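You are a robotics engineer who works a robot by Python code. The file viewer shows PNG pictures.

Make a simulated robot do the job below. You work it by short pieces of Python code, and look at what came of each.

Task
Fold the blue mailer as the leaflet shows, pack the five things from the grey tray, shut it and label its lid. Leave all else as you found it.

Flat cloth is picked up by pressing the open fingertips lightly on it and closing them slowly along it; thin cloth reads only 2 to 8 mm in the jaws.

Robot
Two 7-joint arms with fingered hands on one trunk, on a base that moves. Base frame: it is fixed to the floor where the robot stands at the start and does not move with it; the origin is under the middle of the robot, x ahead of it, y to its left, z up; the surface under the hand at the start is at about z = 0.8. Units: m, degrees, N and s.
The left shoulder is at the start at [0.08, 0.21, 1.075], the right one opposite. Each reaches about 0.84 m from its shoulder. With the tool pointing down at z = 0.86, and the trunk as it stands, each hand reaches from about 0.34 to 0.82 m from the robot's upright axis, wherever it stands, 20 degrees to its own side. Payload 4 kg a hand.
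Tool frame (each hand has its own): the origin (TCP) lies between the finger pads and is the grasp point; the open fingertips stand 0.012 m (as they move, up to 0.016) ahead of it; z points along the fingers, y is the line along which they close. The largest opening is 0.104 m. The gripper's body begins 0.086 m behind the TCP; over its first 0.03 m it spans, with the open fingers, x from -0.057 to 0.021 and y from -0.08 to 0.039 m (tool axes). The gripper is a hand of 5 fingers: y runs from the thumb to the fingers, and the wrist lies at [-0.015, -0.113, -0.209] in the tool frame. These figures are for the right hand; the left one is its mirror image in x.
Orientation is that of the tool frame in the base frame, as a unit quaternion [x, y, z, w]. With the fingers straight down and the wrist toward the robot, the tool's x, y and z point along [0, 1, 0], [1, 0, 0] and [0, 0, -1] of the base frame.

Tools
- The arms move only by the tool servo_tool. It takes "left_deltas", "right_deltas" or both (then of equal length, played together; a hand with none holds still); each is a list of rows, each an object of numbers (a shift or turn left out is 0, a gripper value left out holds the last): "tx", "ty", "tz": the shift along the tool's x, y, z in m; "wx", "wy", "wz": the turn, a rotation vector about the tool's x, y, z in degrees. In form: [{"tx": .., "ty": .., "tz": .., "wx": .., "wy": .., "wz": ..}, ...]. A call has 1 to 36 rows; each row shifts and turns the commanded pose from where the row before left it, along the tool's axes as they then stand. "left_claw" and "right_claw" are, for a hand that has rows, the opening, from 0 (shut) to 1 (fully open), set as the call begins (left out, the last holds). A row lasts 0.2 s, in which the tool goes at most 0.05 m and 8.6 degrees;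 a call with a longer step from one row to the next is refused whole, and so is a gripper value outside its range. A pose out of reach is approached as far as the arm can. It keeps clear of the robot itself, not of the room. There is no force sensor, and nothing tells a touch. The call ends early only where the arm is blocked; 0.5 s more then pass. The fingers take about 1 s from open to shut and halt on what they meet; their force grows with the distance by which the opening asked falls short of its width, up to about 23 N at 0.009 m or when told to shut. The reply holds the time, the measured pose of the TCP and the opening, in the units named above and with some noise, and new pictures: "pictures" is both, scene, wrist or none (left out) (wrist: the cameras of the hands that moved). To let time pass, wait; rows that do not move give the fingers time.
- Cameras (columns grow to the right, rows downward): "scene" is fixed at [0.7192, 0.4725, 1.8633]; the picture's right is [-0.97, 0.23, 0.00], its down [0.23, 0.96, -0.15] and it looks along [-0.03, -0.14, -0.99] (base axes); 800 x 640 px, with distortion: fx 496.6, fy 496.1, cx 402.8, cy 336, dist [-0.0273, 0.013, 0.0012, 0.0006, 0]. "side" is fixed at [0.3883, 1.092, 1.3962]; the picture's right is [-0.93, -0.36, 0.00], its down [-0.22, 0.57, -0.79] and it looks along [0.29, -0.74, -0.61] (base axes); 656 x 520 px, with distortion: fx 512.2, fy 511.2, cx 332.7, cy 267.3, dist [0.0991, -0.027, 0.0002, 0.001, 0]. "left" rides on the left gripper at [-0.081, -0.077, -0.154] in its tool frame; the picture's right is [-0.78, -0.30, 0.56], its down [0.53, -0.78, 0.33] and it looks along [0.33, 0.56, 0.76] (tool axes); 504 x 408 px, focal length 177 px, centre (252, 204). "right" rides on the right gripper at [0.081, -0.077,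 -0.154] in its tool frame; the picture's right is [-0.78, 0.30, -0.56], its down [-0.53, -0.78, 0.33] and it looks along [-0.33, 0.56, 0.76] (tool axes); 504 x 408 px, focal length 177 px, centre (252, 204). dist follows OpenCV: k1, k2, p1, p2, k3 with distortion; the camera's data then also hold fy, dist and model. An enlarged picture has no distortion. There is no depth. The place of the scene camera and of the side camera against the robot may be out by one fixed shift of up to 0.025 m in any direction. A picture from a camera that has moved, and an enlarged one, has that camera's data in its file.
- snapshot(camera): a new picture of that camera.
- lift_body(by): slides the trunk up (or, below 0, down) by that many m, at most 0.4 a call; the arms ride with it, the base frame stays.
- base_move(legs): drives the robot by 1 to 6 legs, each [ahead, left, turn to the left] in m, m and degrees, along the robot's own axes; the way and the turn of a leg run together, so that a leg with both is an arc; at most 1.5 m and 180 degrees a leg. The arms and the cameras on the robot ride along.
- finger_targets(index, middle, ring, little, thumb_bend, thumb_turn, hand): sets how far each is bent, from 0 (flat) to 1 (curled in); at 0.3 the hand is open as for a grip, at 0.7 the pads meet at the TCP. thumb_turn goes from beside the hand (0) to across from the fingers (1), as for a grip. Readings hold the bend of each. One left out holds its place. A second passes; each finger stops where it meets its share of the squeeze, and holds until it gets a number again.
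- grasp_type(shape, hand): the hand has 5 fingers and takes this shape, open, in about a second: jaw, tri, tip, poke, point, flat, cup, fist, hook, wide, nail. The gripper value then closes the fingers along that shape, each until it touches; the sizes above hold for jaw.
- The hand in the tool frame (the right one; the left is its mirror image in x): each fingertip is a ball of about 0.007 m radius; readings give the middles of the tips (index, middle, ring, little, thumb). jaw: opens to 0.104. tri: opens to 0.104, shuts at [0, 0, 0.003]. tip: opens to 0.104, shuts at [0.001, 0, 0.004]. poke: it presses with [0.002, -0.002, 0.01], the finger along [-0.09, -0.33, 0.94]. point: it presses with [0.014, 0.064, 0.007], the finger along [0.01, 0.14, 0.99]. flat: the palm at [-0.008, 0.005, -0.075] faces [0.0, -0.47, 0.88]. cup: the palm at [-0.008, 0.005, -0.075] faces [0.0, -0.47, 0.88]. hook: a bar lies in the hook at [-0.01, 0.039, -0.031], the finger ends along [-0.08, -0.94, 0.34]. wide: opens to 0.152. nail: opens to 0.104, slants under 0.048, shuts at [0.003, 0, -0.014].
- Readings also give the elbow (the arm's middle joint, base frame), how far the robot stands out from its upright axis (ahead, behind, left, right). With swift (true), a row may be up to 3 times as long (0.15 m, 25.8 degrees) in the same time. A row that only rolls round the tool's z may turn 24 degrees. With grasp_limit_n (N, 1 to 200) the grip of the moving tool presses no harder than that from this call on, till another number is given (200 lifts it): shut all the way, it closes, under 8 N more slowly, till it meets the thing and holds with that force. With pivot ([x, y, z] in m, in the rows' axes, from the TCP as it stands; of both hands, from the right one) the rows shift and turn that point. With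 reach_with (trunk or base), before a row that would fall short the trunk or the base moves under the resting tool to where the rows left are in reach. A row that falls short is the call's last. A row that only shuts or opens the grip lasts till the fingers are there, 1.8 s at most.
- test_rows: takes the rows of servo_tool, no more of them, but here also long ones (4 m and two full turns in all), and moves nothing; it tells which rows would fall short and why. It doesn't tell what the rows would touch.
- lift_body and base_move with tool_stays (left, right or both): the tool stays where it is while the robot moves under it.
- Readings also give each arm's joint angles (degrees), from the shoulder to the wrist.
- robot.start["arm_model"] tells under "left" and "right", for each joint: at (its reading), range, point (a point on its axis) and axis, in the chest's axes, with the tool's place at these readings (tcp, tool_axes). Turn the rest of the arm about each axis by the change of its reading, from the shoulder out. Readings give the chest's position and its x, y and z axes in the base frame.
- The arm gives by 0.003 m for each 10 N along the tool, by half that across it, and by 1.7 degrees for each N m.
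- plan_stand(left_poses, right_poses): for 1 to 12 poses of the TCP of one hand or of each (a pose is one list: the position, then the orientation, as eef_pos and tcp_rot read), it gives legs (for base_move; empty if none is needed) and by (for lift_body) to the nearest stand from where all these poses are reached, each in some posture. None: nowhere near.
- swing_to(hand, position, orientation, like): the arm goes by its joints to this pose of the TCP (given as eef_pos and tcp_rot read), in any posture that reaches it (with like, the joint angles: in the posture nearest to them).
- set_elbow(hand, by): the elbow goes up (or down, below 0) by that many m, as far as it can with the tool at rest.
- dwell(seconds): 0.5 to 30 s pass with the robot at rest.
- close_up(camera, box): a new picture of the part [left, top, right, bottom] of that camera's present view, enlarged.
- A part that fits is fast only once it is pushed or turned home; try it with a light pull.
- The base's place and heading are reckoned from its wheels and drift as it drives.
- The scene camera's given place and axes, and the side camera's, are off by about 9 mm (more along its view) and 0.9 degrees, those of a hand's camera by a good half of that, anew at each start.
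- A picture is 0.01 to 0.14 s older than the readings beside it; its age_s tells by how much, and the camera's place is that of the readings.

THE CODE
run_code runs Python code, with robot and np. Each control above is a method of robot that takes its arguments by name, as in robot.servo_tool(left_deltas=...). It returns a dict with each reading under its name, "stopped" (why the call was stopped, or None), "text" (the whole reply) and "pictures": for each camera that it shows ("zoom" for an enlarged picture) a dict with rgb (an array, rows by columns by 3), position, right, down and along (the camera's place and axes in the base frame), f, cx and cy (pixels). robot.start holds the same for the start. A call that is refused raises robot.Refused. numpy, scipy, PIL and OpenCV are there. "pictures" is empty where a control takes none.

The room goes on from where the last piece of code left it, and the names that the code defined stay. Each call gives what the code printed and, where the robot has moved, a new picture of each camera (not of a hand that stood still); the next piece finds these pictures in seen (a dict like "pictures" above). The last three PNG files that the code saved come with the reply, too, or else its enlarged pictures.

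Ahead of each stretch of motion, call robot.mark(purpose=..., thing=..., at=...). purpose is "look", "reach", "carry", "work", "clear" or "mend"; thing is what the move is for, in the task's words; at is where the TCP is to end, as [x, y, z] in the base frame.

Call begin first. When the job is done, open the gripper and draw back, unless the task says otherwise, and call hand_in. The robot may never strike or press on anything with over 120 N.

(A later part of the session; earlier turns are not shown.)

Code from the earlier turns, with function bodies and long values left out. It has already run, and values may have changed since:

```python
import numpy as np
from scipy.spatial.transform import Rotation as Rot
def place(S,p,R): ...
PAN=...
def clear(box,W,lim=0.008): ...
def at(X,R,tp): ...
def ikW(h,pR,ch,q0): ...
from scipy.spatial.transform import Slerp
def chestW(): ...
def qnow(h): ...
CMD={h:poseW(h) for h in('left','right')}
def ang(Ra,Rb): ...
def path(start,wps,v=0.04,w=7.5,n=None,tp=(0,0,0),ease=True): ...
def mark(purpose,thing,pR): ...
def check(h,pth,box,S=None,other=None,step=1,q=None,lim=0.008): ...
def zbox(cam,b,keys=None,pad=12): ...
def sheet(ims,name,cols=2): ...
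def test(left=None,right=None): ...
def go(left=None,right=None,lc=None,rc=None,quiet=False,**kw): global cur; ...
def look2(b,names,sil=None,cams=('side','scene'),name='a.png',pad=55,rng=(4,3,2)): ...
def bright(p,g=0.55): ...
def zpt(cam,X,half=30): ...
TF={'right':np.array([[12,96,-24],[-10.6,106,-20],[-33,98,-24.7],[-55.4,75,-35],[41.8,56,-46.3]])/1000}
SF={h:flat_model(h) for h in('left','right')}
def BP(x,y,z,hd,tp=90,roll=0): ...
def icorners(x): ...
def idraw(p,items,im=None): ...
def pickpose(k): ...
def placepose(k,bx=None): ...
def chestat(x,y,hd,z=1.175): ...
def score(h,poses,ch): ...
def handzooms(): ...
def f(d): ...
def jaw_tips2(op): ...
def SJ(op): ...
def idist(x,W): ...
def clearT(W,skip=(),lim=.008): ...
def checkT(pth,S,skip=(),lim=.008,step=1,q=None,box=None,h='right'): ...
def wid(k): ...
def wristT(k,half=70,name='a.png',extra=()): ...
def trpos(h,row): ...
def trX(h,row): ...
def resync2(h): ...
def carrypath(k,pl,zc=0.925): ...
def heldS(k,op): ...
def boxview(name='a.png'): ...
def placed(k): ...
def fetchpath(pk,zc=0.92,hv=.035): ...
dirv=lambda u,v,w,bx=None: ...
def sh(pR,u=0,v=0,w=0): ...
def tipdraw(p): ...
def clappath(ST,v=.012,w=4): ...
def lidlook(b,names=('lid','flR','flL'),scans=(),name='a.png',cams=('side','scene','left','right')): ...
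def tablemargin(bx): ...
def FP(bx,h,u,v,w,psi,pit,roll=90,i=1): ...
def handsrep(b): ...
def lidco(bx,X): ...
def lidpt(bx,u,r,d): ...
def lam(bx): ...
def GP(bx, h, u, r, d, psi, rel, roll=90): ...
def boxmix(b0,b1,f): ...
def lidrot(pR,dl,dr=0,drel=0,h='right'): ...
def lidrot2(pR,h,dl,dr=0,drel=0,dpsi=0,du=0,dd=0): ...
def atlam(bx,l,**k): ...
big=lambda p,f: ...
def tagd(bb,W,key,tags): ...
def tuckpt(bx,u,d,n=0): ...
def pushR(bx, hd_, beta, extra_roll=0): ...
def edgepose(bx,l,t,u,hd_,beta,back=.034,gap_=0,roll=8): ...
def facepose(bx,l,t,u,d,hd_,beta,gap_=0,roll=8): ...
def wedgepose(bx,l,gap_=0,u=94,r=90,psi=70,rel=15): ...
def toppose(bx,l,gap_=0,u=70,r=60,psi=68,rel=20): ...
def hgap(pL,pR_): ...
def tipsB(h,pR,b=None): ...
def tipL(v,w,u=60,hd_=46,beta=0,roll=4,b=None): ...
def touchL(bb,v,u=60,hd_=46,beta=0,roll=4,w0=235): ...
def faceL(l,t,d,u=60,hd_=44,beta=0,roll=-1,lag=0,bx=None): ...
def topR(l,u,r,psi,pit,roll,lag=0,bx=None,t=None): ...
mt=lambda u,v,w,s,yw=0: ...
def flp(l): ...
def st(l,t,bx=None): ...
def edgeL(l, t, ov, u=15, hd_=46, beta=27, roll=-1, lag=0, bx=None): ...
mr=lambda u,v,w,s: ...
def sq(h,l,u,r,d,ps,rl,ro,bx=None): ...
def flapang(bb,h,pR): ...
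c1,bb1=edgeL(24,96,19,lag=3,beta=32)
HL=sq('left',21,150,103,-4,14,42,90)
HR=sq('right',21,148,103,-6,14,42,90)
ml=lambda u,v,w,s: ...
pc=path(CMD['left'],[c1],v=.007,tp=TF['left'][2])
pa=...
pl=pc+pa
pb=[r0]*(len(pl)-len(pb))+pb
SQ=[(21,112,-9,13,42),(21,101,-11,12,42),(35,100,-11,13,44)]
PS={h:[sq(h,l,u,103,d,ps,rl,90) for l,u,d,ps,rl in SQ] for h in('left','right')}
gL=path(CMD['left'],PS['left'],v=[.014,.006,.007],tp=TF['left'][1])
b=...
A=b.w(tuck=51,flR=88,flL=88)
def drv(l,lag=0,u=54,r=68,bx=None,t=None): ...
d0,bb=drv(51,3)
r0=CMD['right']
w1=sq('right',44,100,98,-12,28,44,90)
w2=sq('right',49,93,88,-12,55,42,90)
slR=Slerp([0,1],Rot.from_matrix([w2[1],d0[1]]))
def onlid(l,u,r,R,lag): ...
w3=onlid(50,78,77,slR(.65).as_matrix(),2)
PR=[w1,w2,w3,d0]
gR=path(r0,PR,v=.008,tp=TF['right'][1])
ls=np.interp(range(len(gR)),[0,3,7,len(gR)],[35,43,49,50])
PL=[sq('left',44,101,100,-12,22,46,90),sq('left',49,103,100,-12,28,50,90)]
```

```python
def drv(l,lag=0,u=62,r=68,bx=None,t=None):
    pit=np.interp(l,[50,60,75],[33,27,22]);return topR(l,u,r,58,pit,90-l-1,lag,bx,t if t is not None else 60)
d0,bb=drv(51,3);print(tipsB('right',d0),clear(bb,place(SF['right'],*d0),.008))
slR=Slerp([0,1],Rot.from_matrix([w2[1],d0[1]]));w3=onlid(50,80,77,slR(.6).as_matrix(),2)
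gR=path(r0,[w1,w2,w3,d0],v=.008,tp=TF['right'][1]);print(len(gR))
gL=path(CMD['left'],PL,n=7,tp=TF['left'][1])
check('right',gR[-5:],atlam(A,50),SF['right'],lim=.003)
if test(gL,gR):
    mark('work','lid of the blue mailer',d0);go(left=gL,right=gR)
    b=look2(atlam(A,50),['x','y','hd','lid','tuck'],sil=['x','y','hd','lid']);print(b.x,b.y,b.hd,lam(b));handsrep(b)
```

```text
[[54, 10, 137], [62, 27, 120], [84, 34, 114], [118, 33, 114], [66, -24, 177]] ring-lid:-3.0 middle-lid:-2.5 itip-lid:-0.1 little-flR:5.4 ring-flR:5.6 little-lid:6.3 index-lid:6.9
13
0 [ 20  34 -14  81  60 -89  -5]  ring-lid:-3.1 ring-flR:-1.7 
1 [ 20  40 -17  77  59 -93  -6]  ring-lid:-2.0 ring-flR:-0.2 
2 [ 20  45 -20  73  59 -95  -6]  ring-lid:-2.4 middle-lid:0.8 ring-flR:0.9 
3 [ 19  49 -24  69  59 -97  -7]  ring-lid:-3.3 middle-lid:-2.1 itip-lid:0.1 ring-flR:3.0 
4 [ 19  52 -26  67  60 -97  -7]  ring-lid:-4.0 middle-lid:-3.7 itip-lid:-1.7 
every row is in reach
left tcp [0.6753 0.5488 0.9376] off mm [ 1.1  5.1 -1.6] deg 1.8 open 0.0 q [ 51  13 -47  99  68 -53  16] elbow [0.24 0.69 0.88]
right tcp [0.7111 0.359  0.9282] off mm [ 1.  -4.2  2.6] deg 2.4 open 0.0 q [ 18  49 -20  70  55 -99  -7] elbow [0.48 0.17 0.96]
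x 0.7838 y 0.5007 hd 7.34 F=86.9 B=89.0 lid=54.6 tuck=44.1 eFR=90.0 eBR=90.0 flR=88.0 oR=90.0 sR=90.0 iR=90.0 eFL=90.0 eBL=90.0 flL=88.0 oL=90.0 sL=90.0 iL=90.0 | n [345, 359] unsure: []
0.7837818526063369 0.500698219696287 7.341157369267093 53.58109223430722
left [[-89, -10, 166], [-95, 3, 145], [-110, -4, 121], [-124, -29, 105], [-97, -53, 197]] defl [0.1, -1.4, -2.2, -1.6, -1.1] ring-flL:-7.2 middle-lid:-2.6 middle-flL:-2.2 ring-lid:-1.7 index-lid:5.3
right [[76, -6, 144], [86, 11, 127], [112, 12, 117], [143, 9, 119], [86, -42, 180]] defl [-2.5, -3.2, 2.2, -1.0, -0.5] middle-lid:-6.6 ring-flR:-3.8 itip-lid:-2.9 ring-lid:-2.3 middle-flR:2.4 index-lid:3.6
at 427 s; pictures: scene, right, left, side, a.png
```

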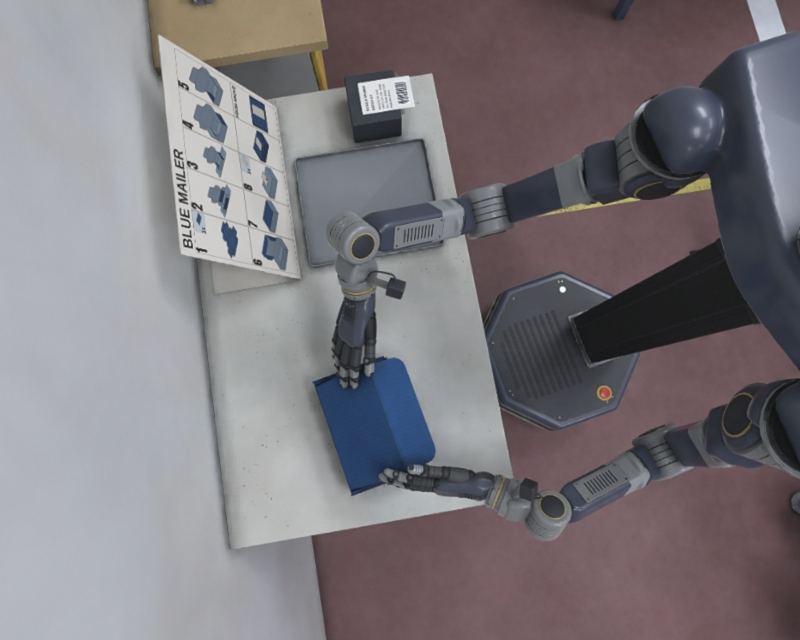

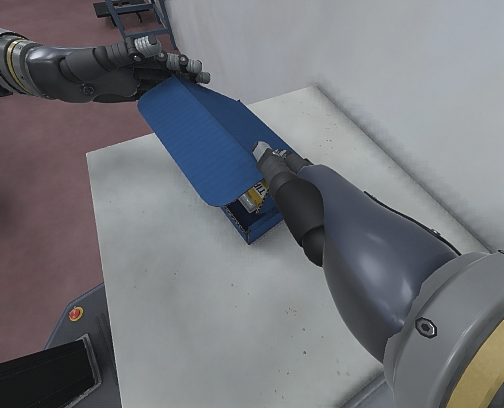

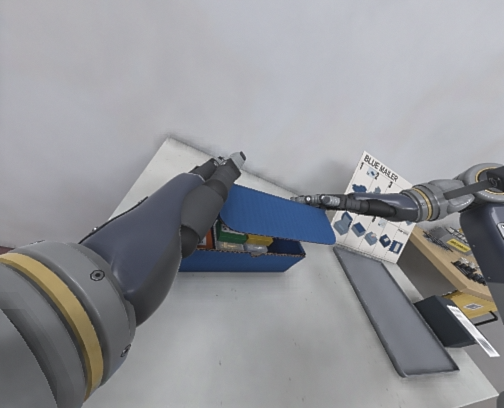

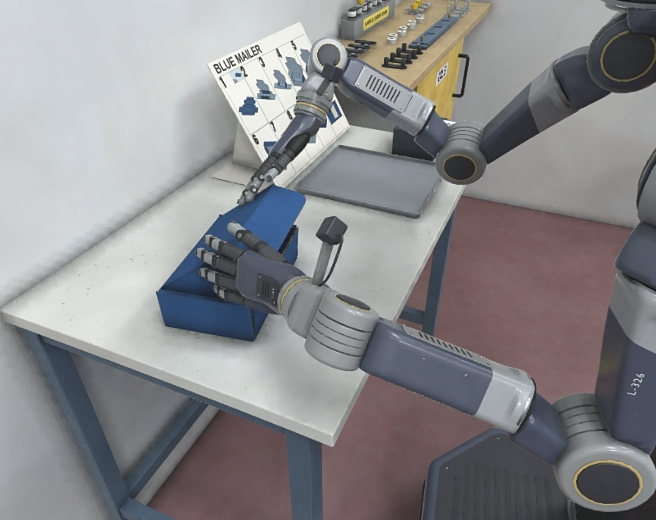

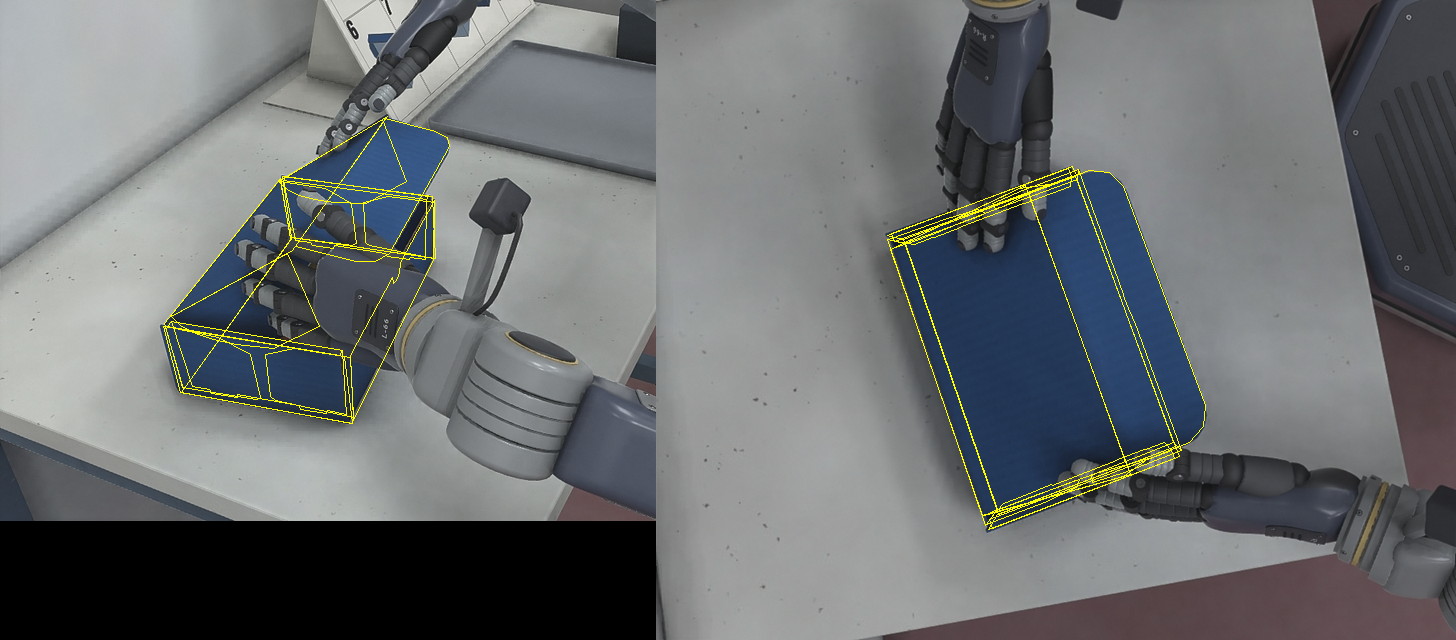

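```python
A=b.w(tuck=46)
print(tipsB('right',CMD['right']),[lidco(A,CMD['right'][0]+CMD['right'][1]@t).round().astype(int).tolist() for t in TF['right']])
q0=qnow('right');ch=chestW()
for psi in (54,60):
  for pit in (33,40):
    for roll in (36,30,24):
        p,bb=topR(54,66,70,psi,pit,roll,0,t=46)
        q=q0
        for pp in path(CMD['right'],[p]): q,e=ikW('right',pp,ch,q)
        print(psi,pit,roll,np.round(np.degrees(q)).astype(int),'IK!' if e>.001 else '',[lidco(bb,p[0]+p[1]@t).round().astype(int).tolist() for t in TF['right']],round(ang(p[1],CMD['right'][1])))
z=zbox('left',A,None,pad=10);sheet([bright(z,.6),A.draw(bright(z,.6))],'b.png')
```

```text
[[70, -10, 137], [79, 6, 120], [102, 12, 114], [136, 8, 114], [79, -45, 177]] [[70, 107, -1], [79, 84, 3], [102, 76, 5], [136, 80, 7], [79, 160, -12]]
54 33 36 [ 15  55 -24  61  58 -96 -10]  [[57, 93, -13], [66, 70, -10], [89, 62, -9], [122, 65, -8], [66, 146, -24]] 2
54 33 30 [ 16  55 -27  62  57 -95 -14]  [[57, 93, -10], [66, 70, -9], [89, 61, -10], [122, 64, -12], [66, 146, -18]] 8
54 33 24 [ 17  55 -29  63  56 -94 -18]  [[57, 93, -9], [66, 70, -10], [88, 61, -14], [122, 64, -18], [67, 147, -14]] 14
54 40 36 [ 14  60 -28  57  57 -99  -6]  [[55, 92, -13], [66, 70, -9], [89, 63, -9], [122, 68, -11], [60, 144, -29]] 8
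54 40 30 [ 14  61 -30  58  56 -99 -10]  [[55, 93, -10], [66, 70, -9], [89, 62, -11], [122, 67, -16], [61, 146, -23]] 11
54 40 24 [ 15  61 -33  59  56 -97 -14]  [[56, 93, -9], [66, 70, -9], [88, 62, -14], [121, 66, -21], [62, 146, -18]] 16
60 33 36 [ 15  59 -26  53  61 -97 -18]  [[58, 94, -12], [66, 70, -9], [88, 60, -9], [122, 60, -10], [71, 145, -24]] 8
60 33 30 [ 16  59 -27  55  60 -96 -22]  [[59, 94, -9], [66, 70, -9], [88, 59, -11], [121, 60, -15], [72, 146, -18]] 13
60 33 24 [ 17  59 -30  56  60 -95 -26]  [[59, 94, -9], [66, 70, -11], [87, 59, -16], [120, 59, -22], [73, 147, -15]] 18
60 40 36 [  13   64  -29   50   59 -100  -14]  [[57, 93, -12], [66, 70, -9], [88, 61, -10], [122, 64, -15], [65, 144, -28]] 11
60 40 30 [  13   64  -30   51   58 -100  -18]  [[57, 93, -10], [66, 70, -9], [88, 61, -13], [121, 62, -19], [66, 146, -23]] 15
60 40 24 [ 14  64 -33  53  58 -98 -22]  [[58, 94, -9], [66, 70, -10], [87, 60, -16], [120, 62, -25], [68, 146, -19]] 20
at 427 s; pictures: b.png
```

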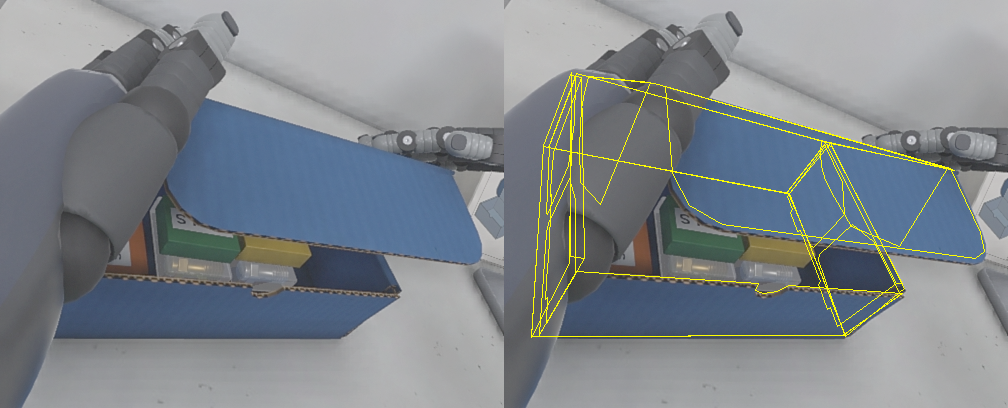

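```python
def drv(l,lag=0,u=62,r=70,bx=None,t=None):
    pit=np.interp(l,[54,62,75],[35,30,24]);return topR(l,u,r,54,pit,90-l-6,lag,bx,t if t is not None else 46)
a1,_=drv(53.5,-2,u=84,r=83);a2,_=drv(53.5,-1,u=68,r=73);a3,bb=drv(53.5,3.5)
gR=path(CMD['right'],[a1,a2,a3],v=.008,tp=TF['right'][1]);print(len(gR))
check('right',gR,A,SF['right'],lim=.004)
gL=path(CMD['left'],[sh(CMD['left'],u=-4)],n=2)
if test(gL,gR):
    mark('mend','lid of the blue mailer',a3);go(left=gL,right=gR)
    b=look2(A,['x','y','hd','lid','tuck'],sil=['x','y','hd','lid']);print(b.x,b.y,b.hd,lam(b));handsrep(b)
```

```text
7
0 [ 17  52 -23  66  57 -99  -9]  middle-lid:-7.2 ring-lid:-7.2 ring-flR:-6.8 itip-lid:-4.0 index-lid:3.2 
1 [ 18  55 -25  65  57 -99 -11]  middle-lid:-0.1 ring-lid:0.6 ring-flR:1.9 itip-lid:2.0 
2 [ 18  57 -28  64  58 -99 -12]  middle-lid:2.6 itip-lid:3.9 
3 [ 18  57 -29  63  59 -97 -12]  middle-lid:2.9 
4 [ 18  58 -31  62  60 -96 -11]  middle-lid:1.8 itip-lid:3.0 ring-lid:3.3 
5 [ 18  58 -33  62  61 -94 -11]  middle-lid:-1.1 itip-lid:0.1 ring-lid:0.4 
6 [ 18  58 -34  62  61 -93 -11]  middle-lid:-3.4 itip-lid:-2.2 ring-lid:-1.9 
every row is in reach
left tcp [0.6735 0.548  0.9378] off mm [-0.2  0.4 -1.4] deg 0.2 open 0.0 q [ 51  14 -47  98  70 -54  15] elbow [0.25 0.69 0.88]
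right tcp [0.7274 0.3761 0.9224] off mm [-1.5  0.2 -0.8] deg 0.5 open 0.0961 q [ 14  54 -23  63  53 -98 -13] elbow [0.5  0.18 0.98]
x 0.7732 y 0.4852 hd 6.24 F=86.9 B=89.0 lid=49.7 tuck=43.6 eFR=90.0 eBR=90.0 flR=88.0 oR=90.0 sR=90.0 iR=90.0 eFL=90.0 eBL=90.0 flL=88.0 oL=90.0 sL=90.0 iL=90.0 | n [298, 344] unsure: []
0.7732250189871224 0.4852005379058623 6.242193832500052 48.73663334083835
left [[-100, -1, 167], [-104, 11, 145], [-116, 2, 126], [-135, -19, 106], [-108, -44, 197]] defl [0.1, 0.7, 1.1, -1.6, -1.1] middle-lid:1.4 middle-flL:1.7 ring-flL:3.0 index-lid:6.0
right [[38, 18, 133], [46, 35, 118], [69, 42, 112], [103, 43, 118], [47, -18, 171]] defl [-0.8, -0.4, 1.4, -1.0, -0.5] itip-lid:-2.7 middle-lid:-2.0 ring-lid:0.3 thumb-lid:1.9 little-lid:2.4 little-flR:4.0 thumb-tuck:4.1
at 429 s; pictures: scene, right, side, a.png
```

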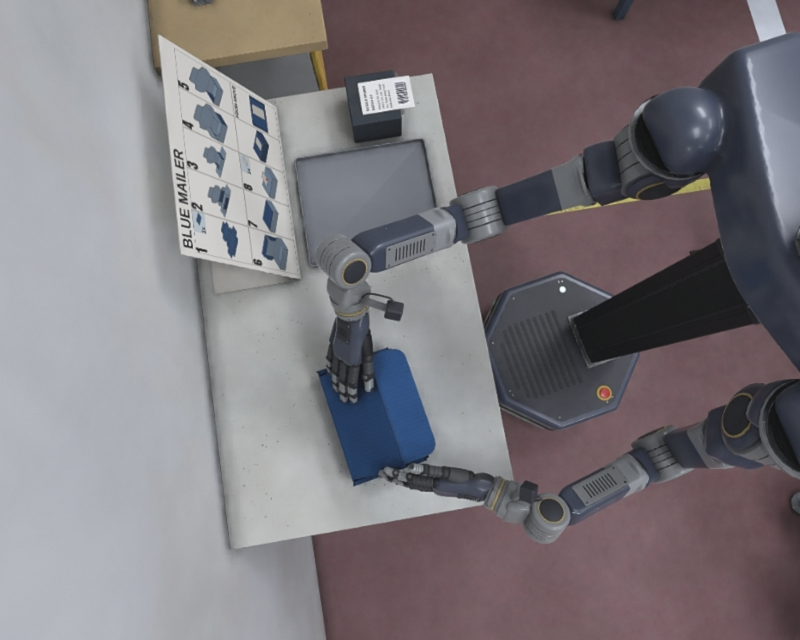

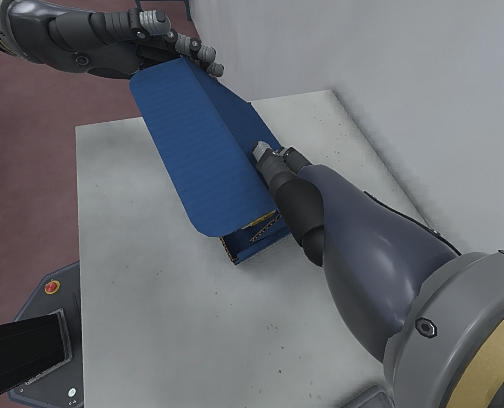

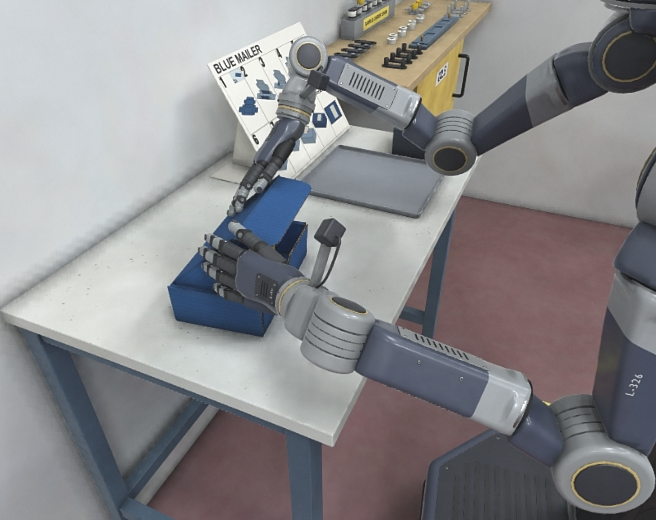

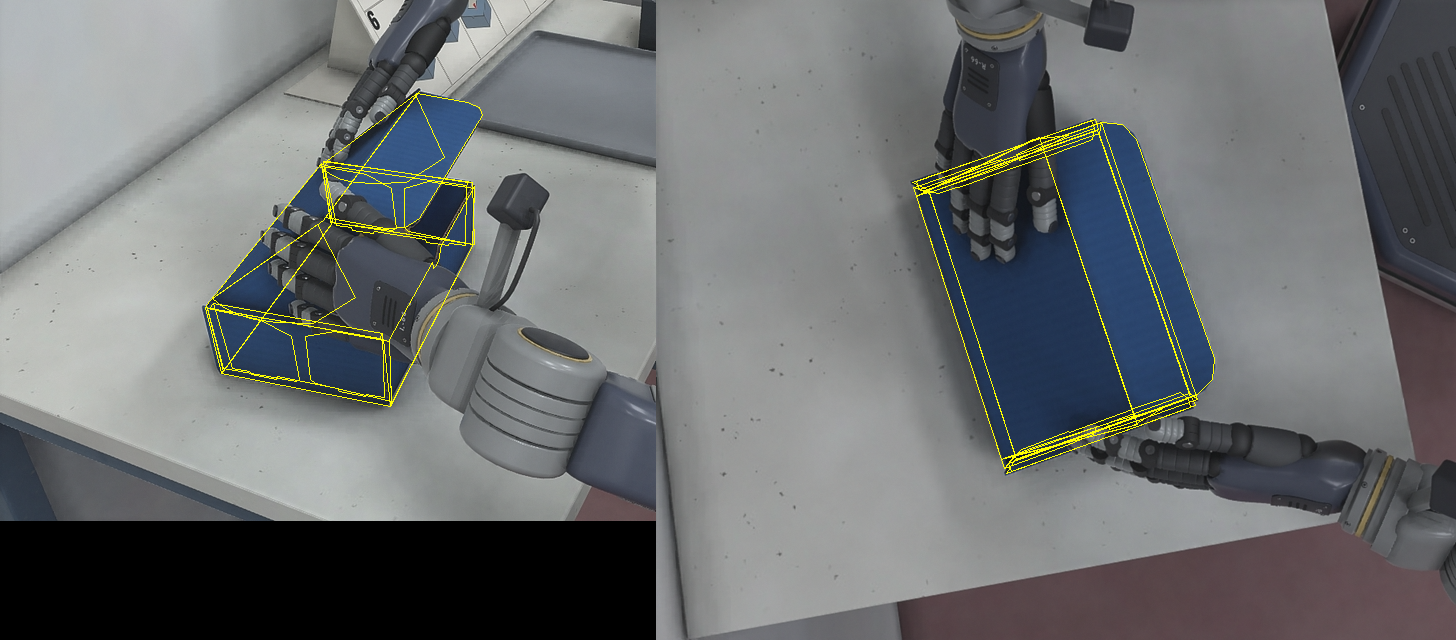

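```python
A=b.w(tuck=44)
kw=dict(u=28,hd_=44,roll=-1)
KF=[faceL(49,44,47,beta=10,lag=-10,**kw),faceL(49,44,47,beta=10,lag=0,**kw),faceL(51,62,48,beta=8,lag=2,**kw),faceL(53,80,48,beta=6,lag=4,**kw),faceL(56,95,47,beta=4,lag=5,**kw),faceL(58,104,45,beta=2,lag=5,**kw),faceL(64,103,38,beta=0,lag=5,**kw)]
for p,bb in KF: print(round(lam(bb)),bb.a['tuck'],tipsB('left',p),'edge',np.round(A.B(tuckpt(bb,0,65)))[1:],clear(bb,place(SF['left'],*p),.012),hgap(p,CMD['right']))
l0=CMD['left'];slL=Slerp([0,1],Rot.from_matrix([l0[1],KF[0][0][1]]));ml=lambda u,v,w,s: at(A.W(u,v,w),slL(s).as_matrix(),TF['left'][2])
pa=path(l0,[ml(-138,-6,138,.08),ml(-128,-35,178,.42),ml(-70,-66,205,.8),KF[0][0],KF[1][0]],v=[.02,.03,.035,.03,.008],tp=TF['left'][2])
for p in pa: print(tipsB('left',p))
q=check('left',pa,A,SF['left'],lim=.012)
check('left',[p for p,bb in KF[2:]],[bb for p,bb in KF[2:]],SF['left'],q=q,lim=-1)
print([lidco(A,CMD['right'][0]+CMD['right'][1]@t).round().astype(int).tolist() for t in TF['right']])
```

```text
49 44 [[59, -113, 178], [51, -90, 183], [28, -81, 186], [-6, -83, 184], [49, -165, 169]] edge [-98. 164.] middle-tuck:10.0 little-tuck:10.3 itip-tuck:11.6 ring-tuck:11.9 47
49 44 [[59, -112, 168], [51, -89, 173], [28, -81, 176], [-6, -83, 174], [49, -165, 159]] edge [-98. 164.] middle-tuck:-0.0 little-tuck:0.3 ring-tuck:1.9 itip-tuck:6.8 48
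51 62 [[59, -115, 145], [51, -92, 150], [28, -83, 152], [-6, -86, 150], [49, -168, 138]] edge [-96. 138.] little-tuck:-2.0 ring-tuck:-1.4 middle-tuck:0.2 itip-tuck:11.8 56
53 80 [[59, -110, 125], [51, -87, 129], [28, -78, 130], [-6, -80, 129], [49, -163, 120]] edge [-87. 115.] ring-tuck:-4.0 little-tuck:-3.5 middle-tuck:0.7 60
56 95 [[59, -102, 110], [51, -79, 113], [28, -70, 114], [-6, -72, 113], [49, -156, 106]] edge [-75.  97.] ring-tuck:-5.0 little-tuck:-3.6 middle-tuck:2.0 65
58 104 [[59, -96, 104], [51, -73, 107], [28, -64, 108], [-6, -67, 106], [49, -150, 103]] edge [-67.  88.] ring-tuck:-5.0 little-tuck:-3.1 middle-tuck:3.1 66
64 103 [[59, -99, 98], [51, -75, 99], [28, -66, 100], [-6, -69, 99], [49, -152, 98]] edge [-69.  73.] ring-tuck:-5.0 little-tuck:-2.9 middle-tuck:3.5 74
[[-109, -6, 172], [-115, 7, 151], [-127, 0, 131], [-144, -22, 111], [-115, -50, 202]]
[[-117, -16, 179], [-124, -2, 159], [-138, -7, 139], [-156, -28, 120], [-122, -62, 207]]
[[-113, -28, 186], [-122, -12, 168], [-137, -15, 150], [-158, -34, 131], [-117, -76, 211]]
[[-108, -39, 194], [-117, -22, 179], [-135, -23, 162], [-158, -40, 143], [-111, -89, 216]]
[[-101, -50, 201], [-112, -31, 188], [-131, -31, 173], [-156, -45, 155], [-104, -101, 219]]
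[[-94, -60, 206], [-105, -40, 195], [-125, -38, 182], [-152, -50, 165], [-97, -113, 219]]
[[-83, -71, 209], [-94, -50, 201], [-116, -46, 190], [-144, -56, 176], [-86, -125, 219]]
[[-68, -81, 212], [-79, -60, 207], [-101, -55, 198], [-132, -63, 186], [-71, -136, 218]]
[[-50, -91, 212], [-62, -68, 209], [-84, -62, 204], [-116, -68, 194], [-55, -145, 214]]
[[-31, -97, 208], [-42, -74, 208], [-65, -67, 205], [-97, -72, 197], [-37, -151, 206]]
[[2, -103, 201], [-8, -80, 203], [-31, -73, 201], [-64, -77, 195], [-6, -157, 197]]
[[38, -109, 191], [28, -86, 194], [6, -78, 195], [-28, -81, 191], [29, -163, 185]]
[[59, -112, 180], [50, -90, 185], [27, -81, 187], [-6, -83, 185], [49, -165, 172]]
[[59, -112, 172], [51, -90, 178], [28, -81, 180], [-6, -83, 178], [49, -165, 163]]
[[59, -112, 168], [51, -89, 173], [28, -81, 176], [-6, -83, 174], [49, -165, 159]]
0 [ 53  14 -46  98  72 -57  12]  middle-lid:8.1 middle-flL:8.3 itip-lid:11.4 itip-flL:11.9 
1 [ 55  13 -46 100  72 -60   6]   
2 [ 56  12 -46 102  70 -62   0]   
3 [ 57  11 -46 104  68 -63  -5]  middle-lid:11.1 middle-flL:11.9 
4 [ 58  10 -46 107  67 -65 -11]   
5 [ 58   9 -46 108  65 -66 -17]   
6 [ 58   8 -46 111  63 -66 -23]   
7 [ 57   7 -47 113  60 -66 -28]   
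8 [ 56   5 -48 115  57 -65 -33]   
9 [ 55   4 -49 116  53 -63 -38]   
10 [ 51   1 -52 116  47 -59 -40]   
11 [ 47   0 -55 116  40 -53 -40]   
12 [ 45  -1 -57 114  36 -50 -42]  little-tuck:10.6 middle-tuck:11.1 
13 [ 45  -2 -57 113  37 -49 -46]  middle-tuck:3.4 little-tuck:3.7 ring-tuck:5.3 itip-tuck:8.4 
14 [ 45  -3 -56 113  37 -49 -47]  middle-tuck:-0.7 little-tuck:-0.5 ring-tuck:1.2 itip-tuck:7.2 
0 [ 45  -6 -55 111  38 -49 -51]   
1 [ 45  -5 -54 108  40 -48 -51]   
2 [ 45  -3 -55 105  40 -47 -49]   
3 [ 44   0 -56 104  39 -48 -45]   
4 [ 44   0 -56 103  39 -49 -43]   
[[38, 83, -7], [47, 60, -8], [70, 52, -11], [103, 55, -13], [47, 137, -12]]
at 429 s; pictures: none, as the robot has not moved
```

```python
def drv(l,lag=0,u=47,r=60,bx=None,t=None):
    pit=np.interp(l,[50,62,75],[36,31,25]);return topR(l,u,r,55,pit,90-l-4,lag,bx,t if t is not None else 80)
ps=path(KF[1][0],[KF[2][0],KF[3][0]],v=.009,tp=TF['left'][2])
d1,bb=drv(52.5,3);print(tipsB('right',CMD['right']),tipsB('right',d1),ang(d1[1],CMD['right'][1]),clear(bb,place(SF['right'],*d1),.006))
pr=path(CMD['right'],[d1],n=4)
if test(left=pa+ps,right=[CMD['right']]*(len(pa)+len(ps)-4)+pr):
    mark('reach','tuck of the blue mailer',KF[1][0]);go(left=pa,quiet=True)
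    mark('work','tuck of the blue mailer',KF[3][0]);go(left=ps,right=[CMD['right']]*(len(ps)-4)+pr)
    b=look2(atlam(A,53,tuck=79),['x','y','hd','lid','tuck'],sil=['x','y','hd','lid','tuck']);print(b.x,b.y,b.hd,lam(b));handsrep(b)
```

```text
[[38, 18, 133], [47, 36, 118], [70, 44, 115], [103, 44, 118], [47, -19, 172]] [[38, 15, 129], [47, 32, 114], [70, 39, 109], [103, 37, 112], [46, -21, 169]] 3.0580925486152633 middle-lid:-3.0 ring-lid:-2.2 itip-lid:-1.1 little-lid:-0.9 little-flR:0.7
every row is in reach
left tcp [0.6277 0.471  0.8563] off mm [0.1 0.6 2. ] deg 0.7 open 0.0 q [ 52  -7 -60 108  39 -48 -54] elbow [0.18 0.6  0.88]
right tcp [0.7223 0.3785 0.9195] off mm [-0.4  0.2 -0.8] deg 0.2 open 0.0961 q [ 14  54 -23  64  54 -98 -11] elbow [0.49 0.18 0.98]
x 0.7735 y 0.4853 hd 6.09 F=86.9 B=89.0 lid=54.0 tuck=75.7 eFR=90.0 eBR=90.0 flR=88.0 oR=90.0 sR=90.0 iR=90.0 eFL=90.0 eBL=90.0 flL=88.0 oL=90.0 sL=90.0 iL=90.0 | n [406, 408] unsure: []
0.7735482144538589 0.4852833335259463 6.089399479478076 52.98900697358752
left [[59, -110, 127], [51, -88, 131], [28, -79, 135], [-8, -82, 133], [48, -162, 123]] defl [0.1, 0.4, -1.6, -1.6, -1.1] ring-tuck:-4.8 little-tuck:-4.6 middle-tuck:-0.8
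right [[38, 14, 128], [45, 33, 113], [69, 39, 109], [102, 38, 112], [47, -20, 168]] defl [-0.1, -1.1, -0.3, -1.0, -0.5] middle-lid:-3.6 ring-lid:-2.9 itip-lid:-1.6 little-lid:-1.4 little-flR:0.2
at 434 s; pictures: scene, right, left, side, a.png
```

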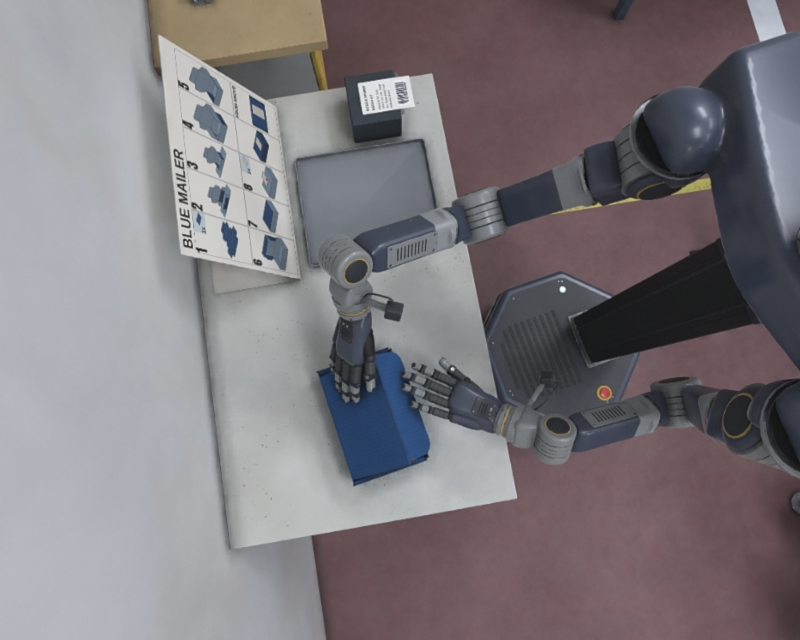

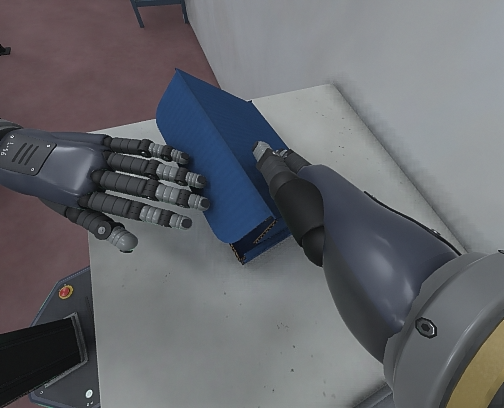

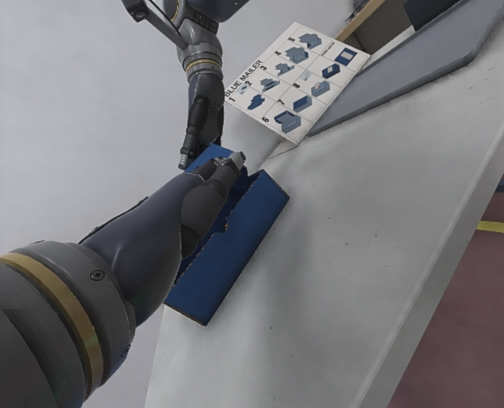

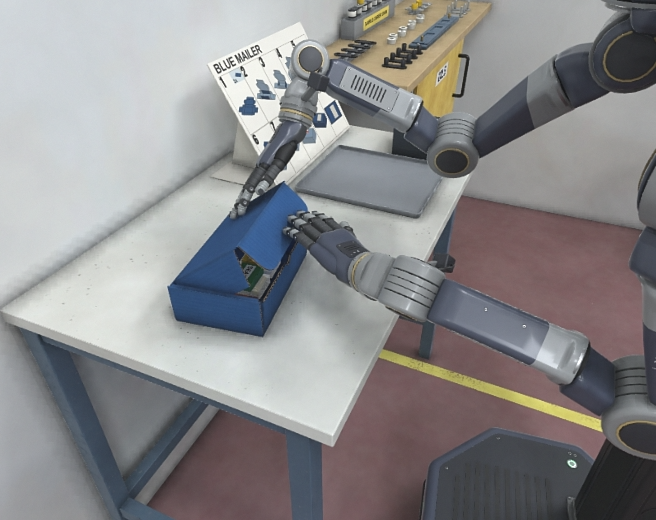

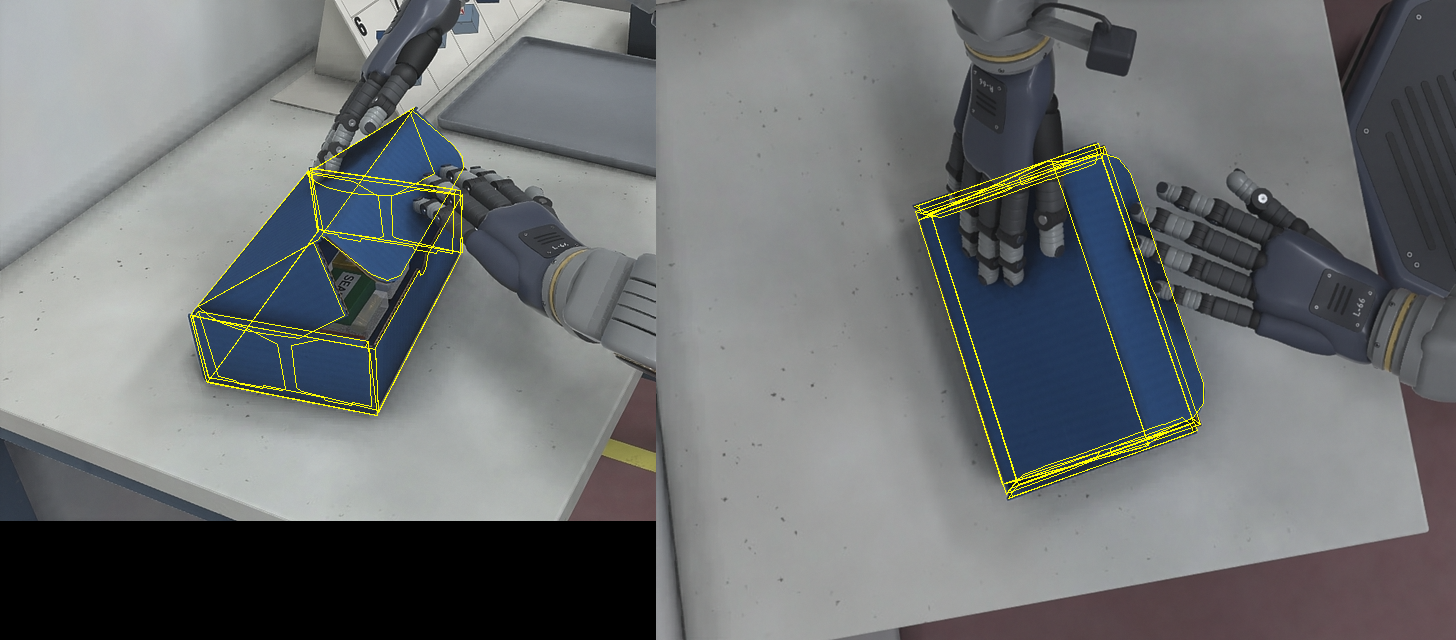

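```python
A=b
KF=[faceL(55,90,47,beta=5,lag=6,**kw),faceL(58,103,45,beta=2,lag=7,**kw)]
ps=path(CMD['left'],[p for p,bb in KF],v=.006,tp=TF['left'][2])
d1,bb=drv(57.5,4);pr=path(CMD['right'],[d1],n=len(ps),tp=TF['right'][1]);print(len(ps),tipsB('left',KF[-1][0]),tipsB('right',d1))
if test(left=ps,right=pr):
    mark('work','tuck of the blue mailer',KF[-1][0]);go(left=ps,right=pr)
    b=look2(atlam(A,58,tuck=100),['x','y','hd','lid','tuck'],sil=['x','y','hd','lid','tuck']);print(b.x,b.y,b.hd,lam(b));handsrep(b)
    print('edge',np.round(b.B(tuckpt(b,0,65)),1),'wall top',np.round(b.B(b.pt('F',60,-75-70,0)),1) if 'F' in PAN else '')
    z=zpt('side',b.W(-100,-70,90),45);z2=zpt('scene',b.W(-60,-75,90),45);sheet([bright(z,.6),b.draw(bright(z,.6)),bright(z2,.6),b.draw(bright(z2,.6))],'b.png')
```

```text
6 [[59, -95, 104], [51, -72, 106], [28, -63, 107], [-6, -65, 106], [49, -149, 102]] [[38, 9, 123], [47, 28, 109], [69, 37, 105], [103, 36, 108], [48, -29, 160]]
every row is in reach
left tcp [0.6365 0.4709 0.8362] off mm [-1.1 -1.1  0.1] deg 0.8 open 0.0 q [ 51  -1 -63 104  40 -47 -47] elbow [0.2  0.63 0.88]
right tcp [0.7205 0.3739 0.9091] off mm [-1.3  0.   0.4] deg 0.3 open 0.0961 q [ 15  51 -23  67  53 -96 -15] elbow [0.48 0.18 0.97]
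x 0.7786 y 0.4852 hd 6.68 F=86.9 B=89.0 lid=60.7 tuck=96.3 eFR=90.0 eBR=90.0 flR=88.0 oR=90.0 sR=90.0 iR=90.0 eFL=90.0 eBL=90.0 flL=88.0 oL=90.0 sL=90.0 iL=90.0 | n [390, 450] unsure: []
0.7786396277679816 0.4851800971030955 6.6795126952592 59.729956774644535
left [[59, -103, 104], [51, -81, 107], [29, -71, 109], [-7, -73, 109], [46, -155, 104]] defl [0.1, 0.4, -0.2, -1.6, -1.1] ring-tuck:-4.0 little-tuck:-2.8 middle-tuck:3.8
right [[38, 3, 124], [46, 22, 111], [69, 30, 106], [102, 30, 110], [48, -35, 160]] defl [-0.7, -1.4, -0.3, -1.0, -0.5] middle-lid:-4.3 ring-lid:-3.2 itip-lid:-1.8 little-lid:-0.7 little-flR:0.9
edge [ -0.  -75.4  86.2] wall top [ 60.  -78.8  71.4]
at 436 s; pictures: scene, right, left, side, a.png, b.png
```

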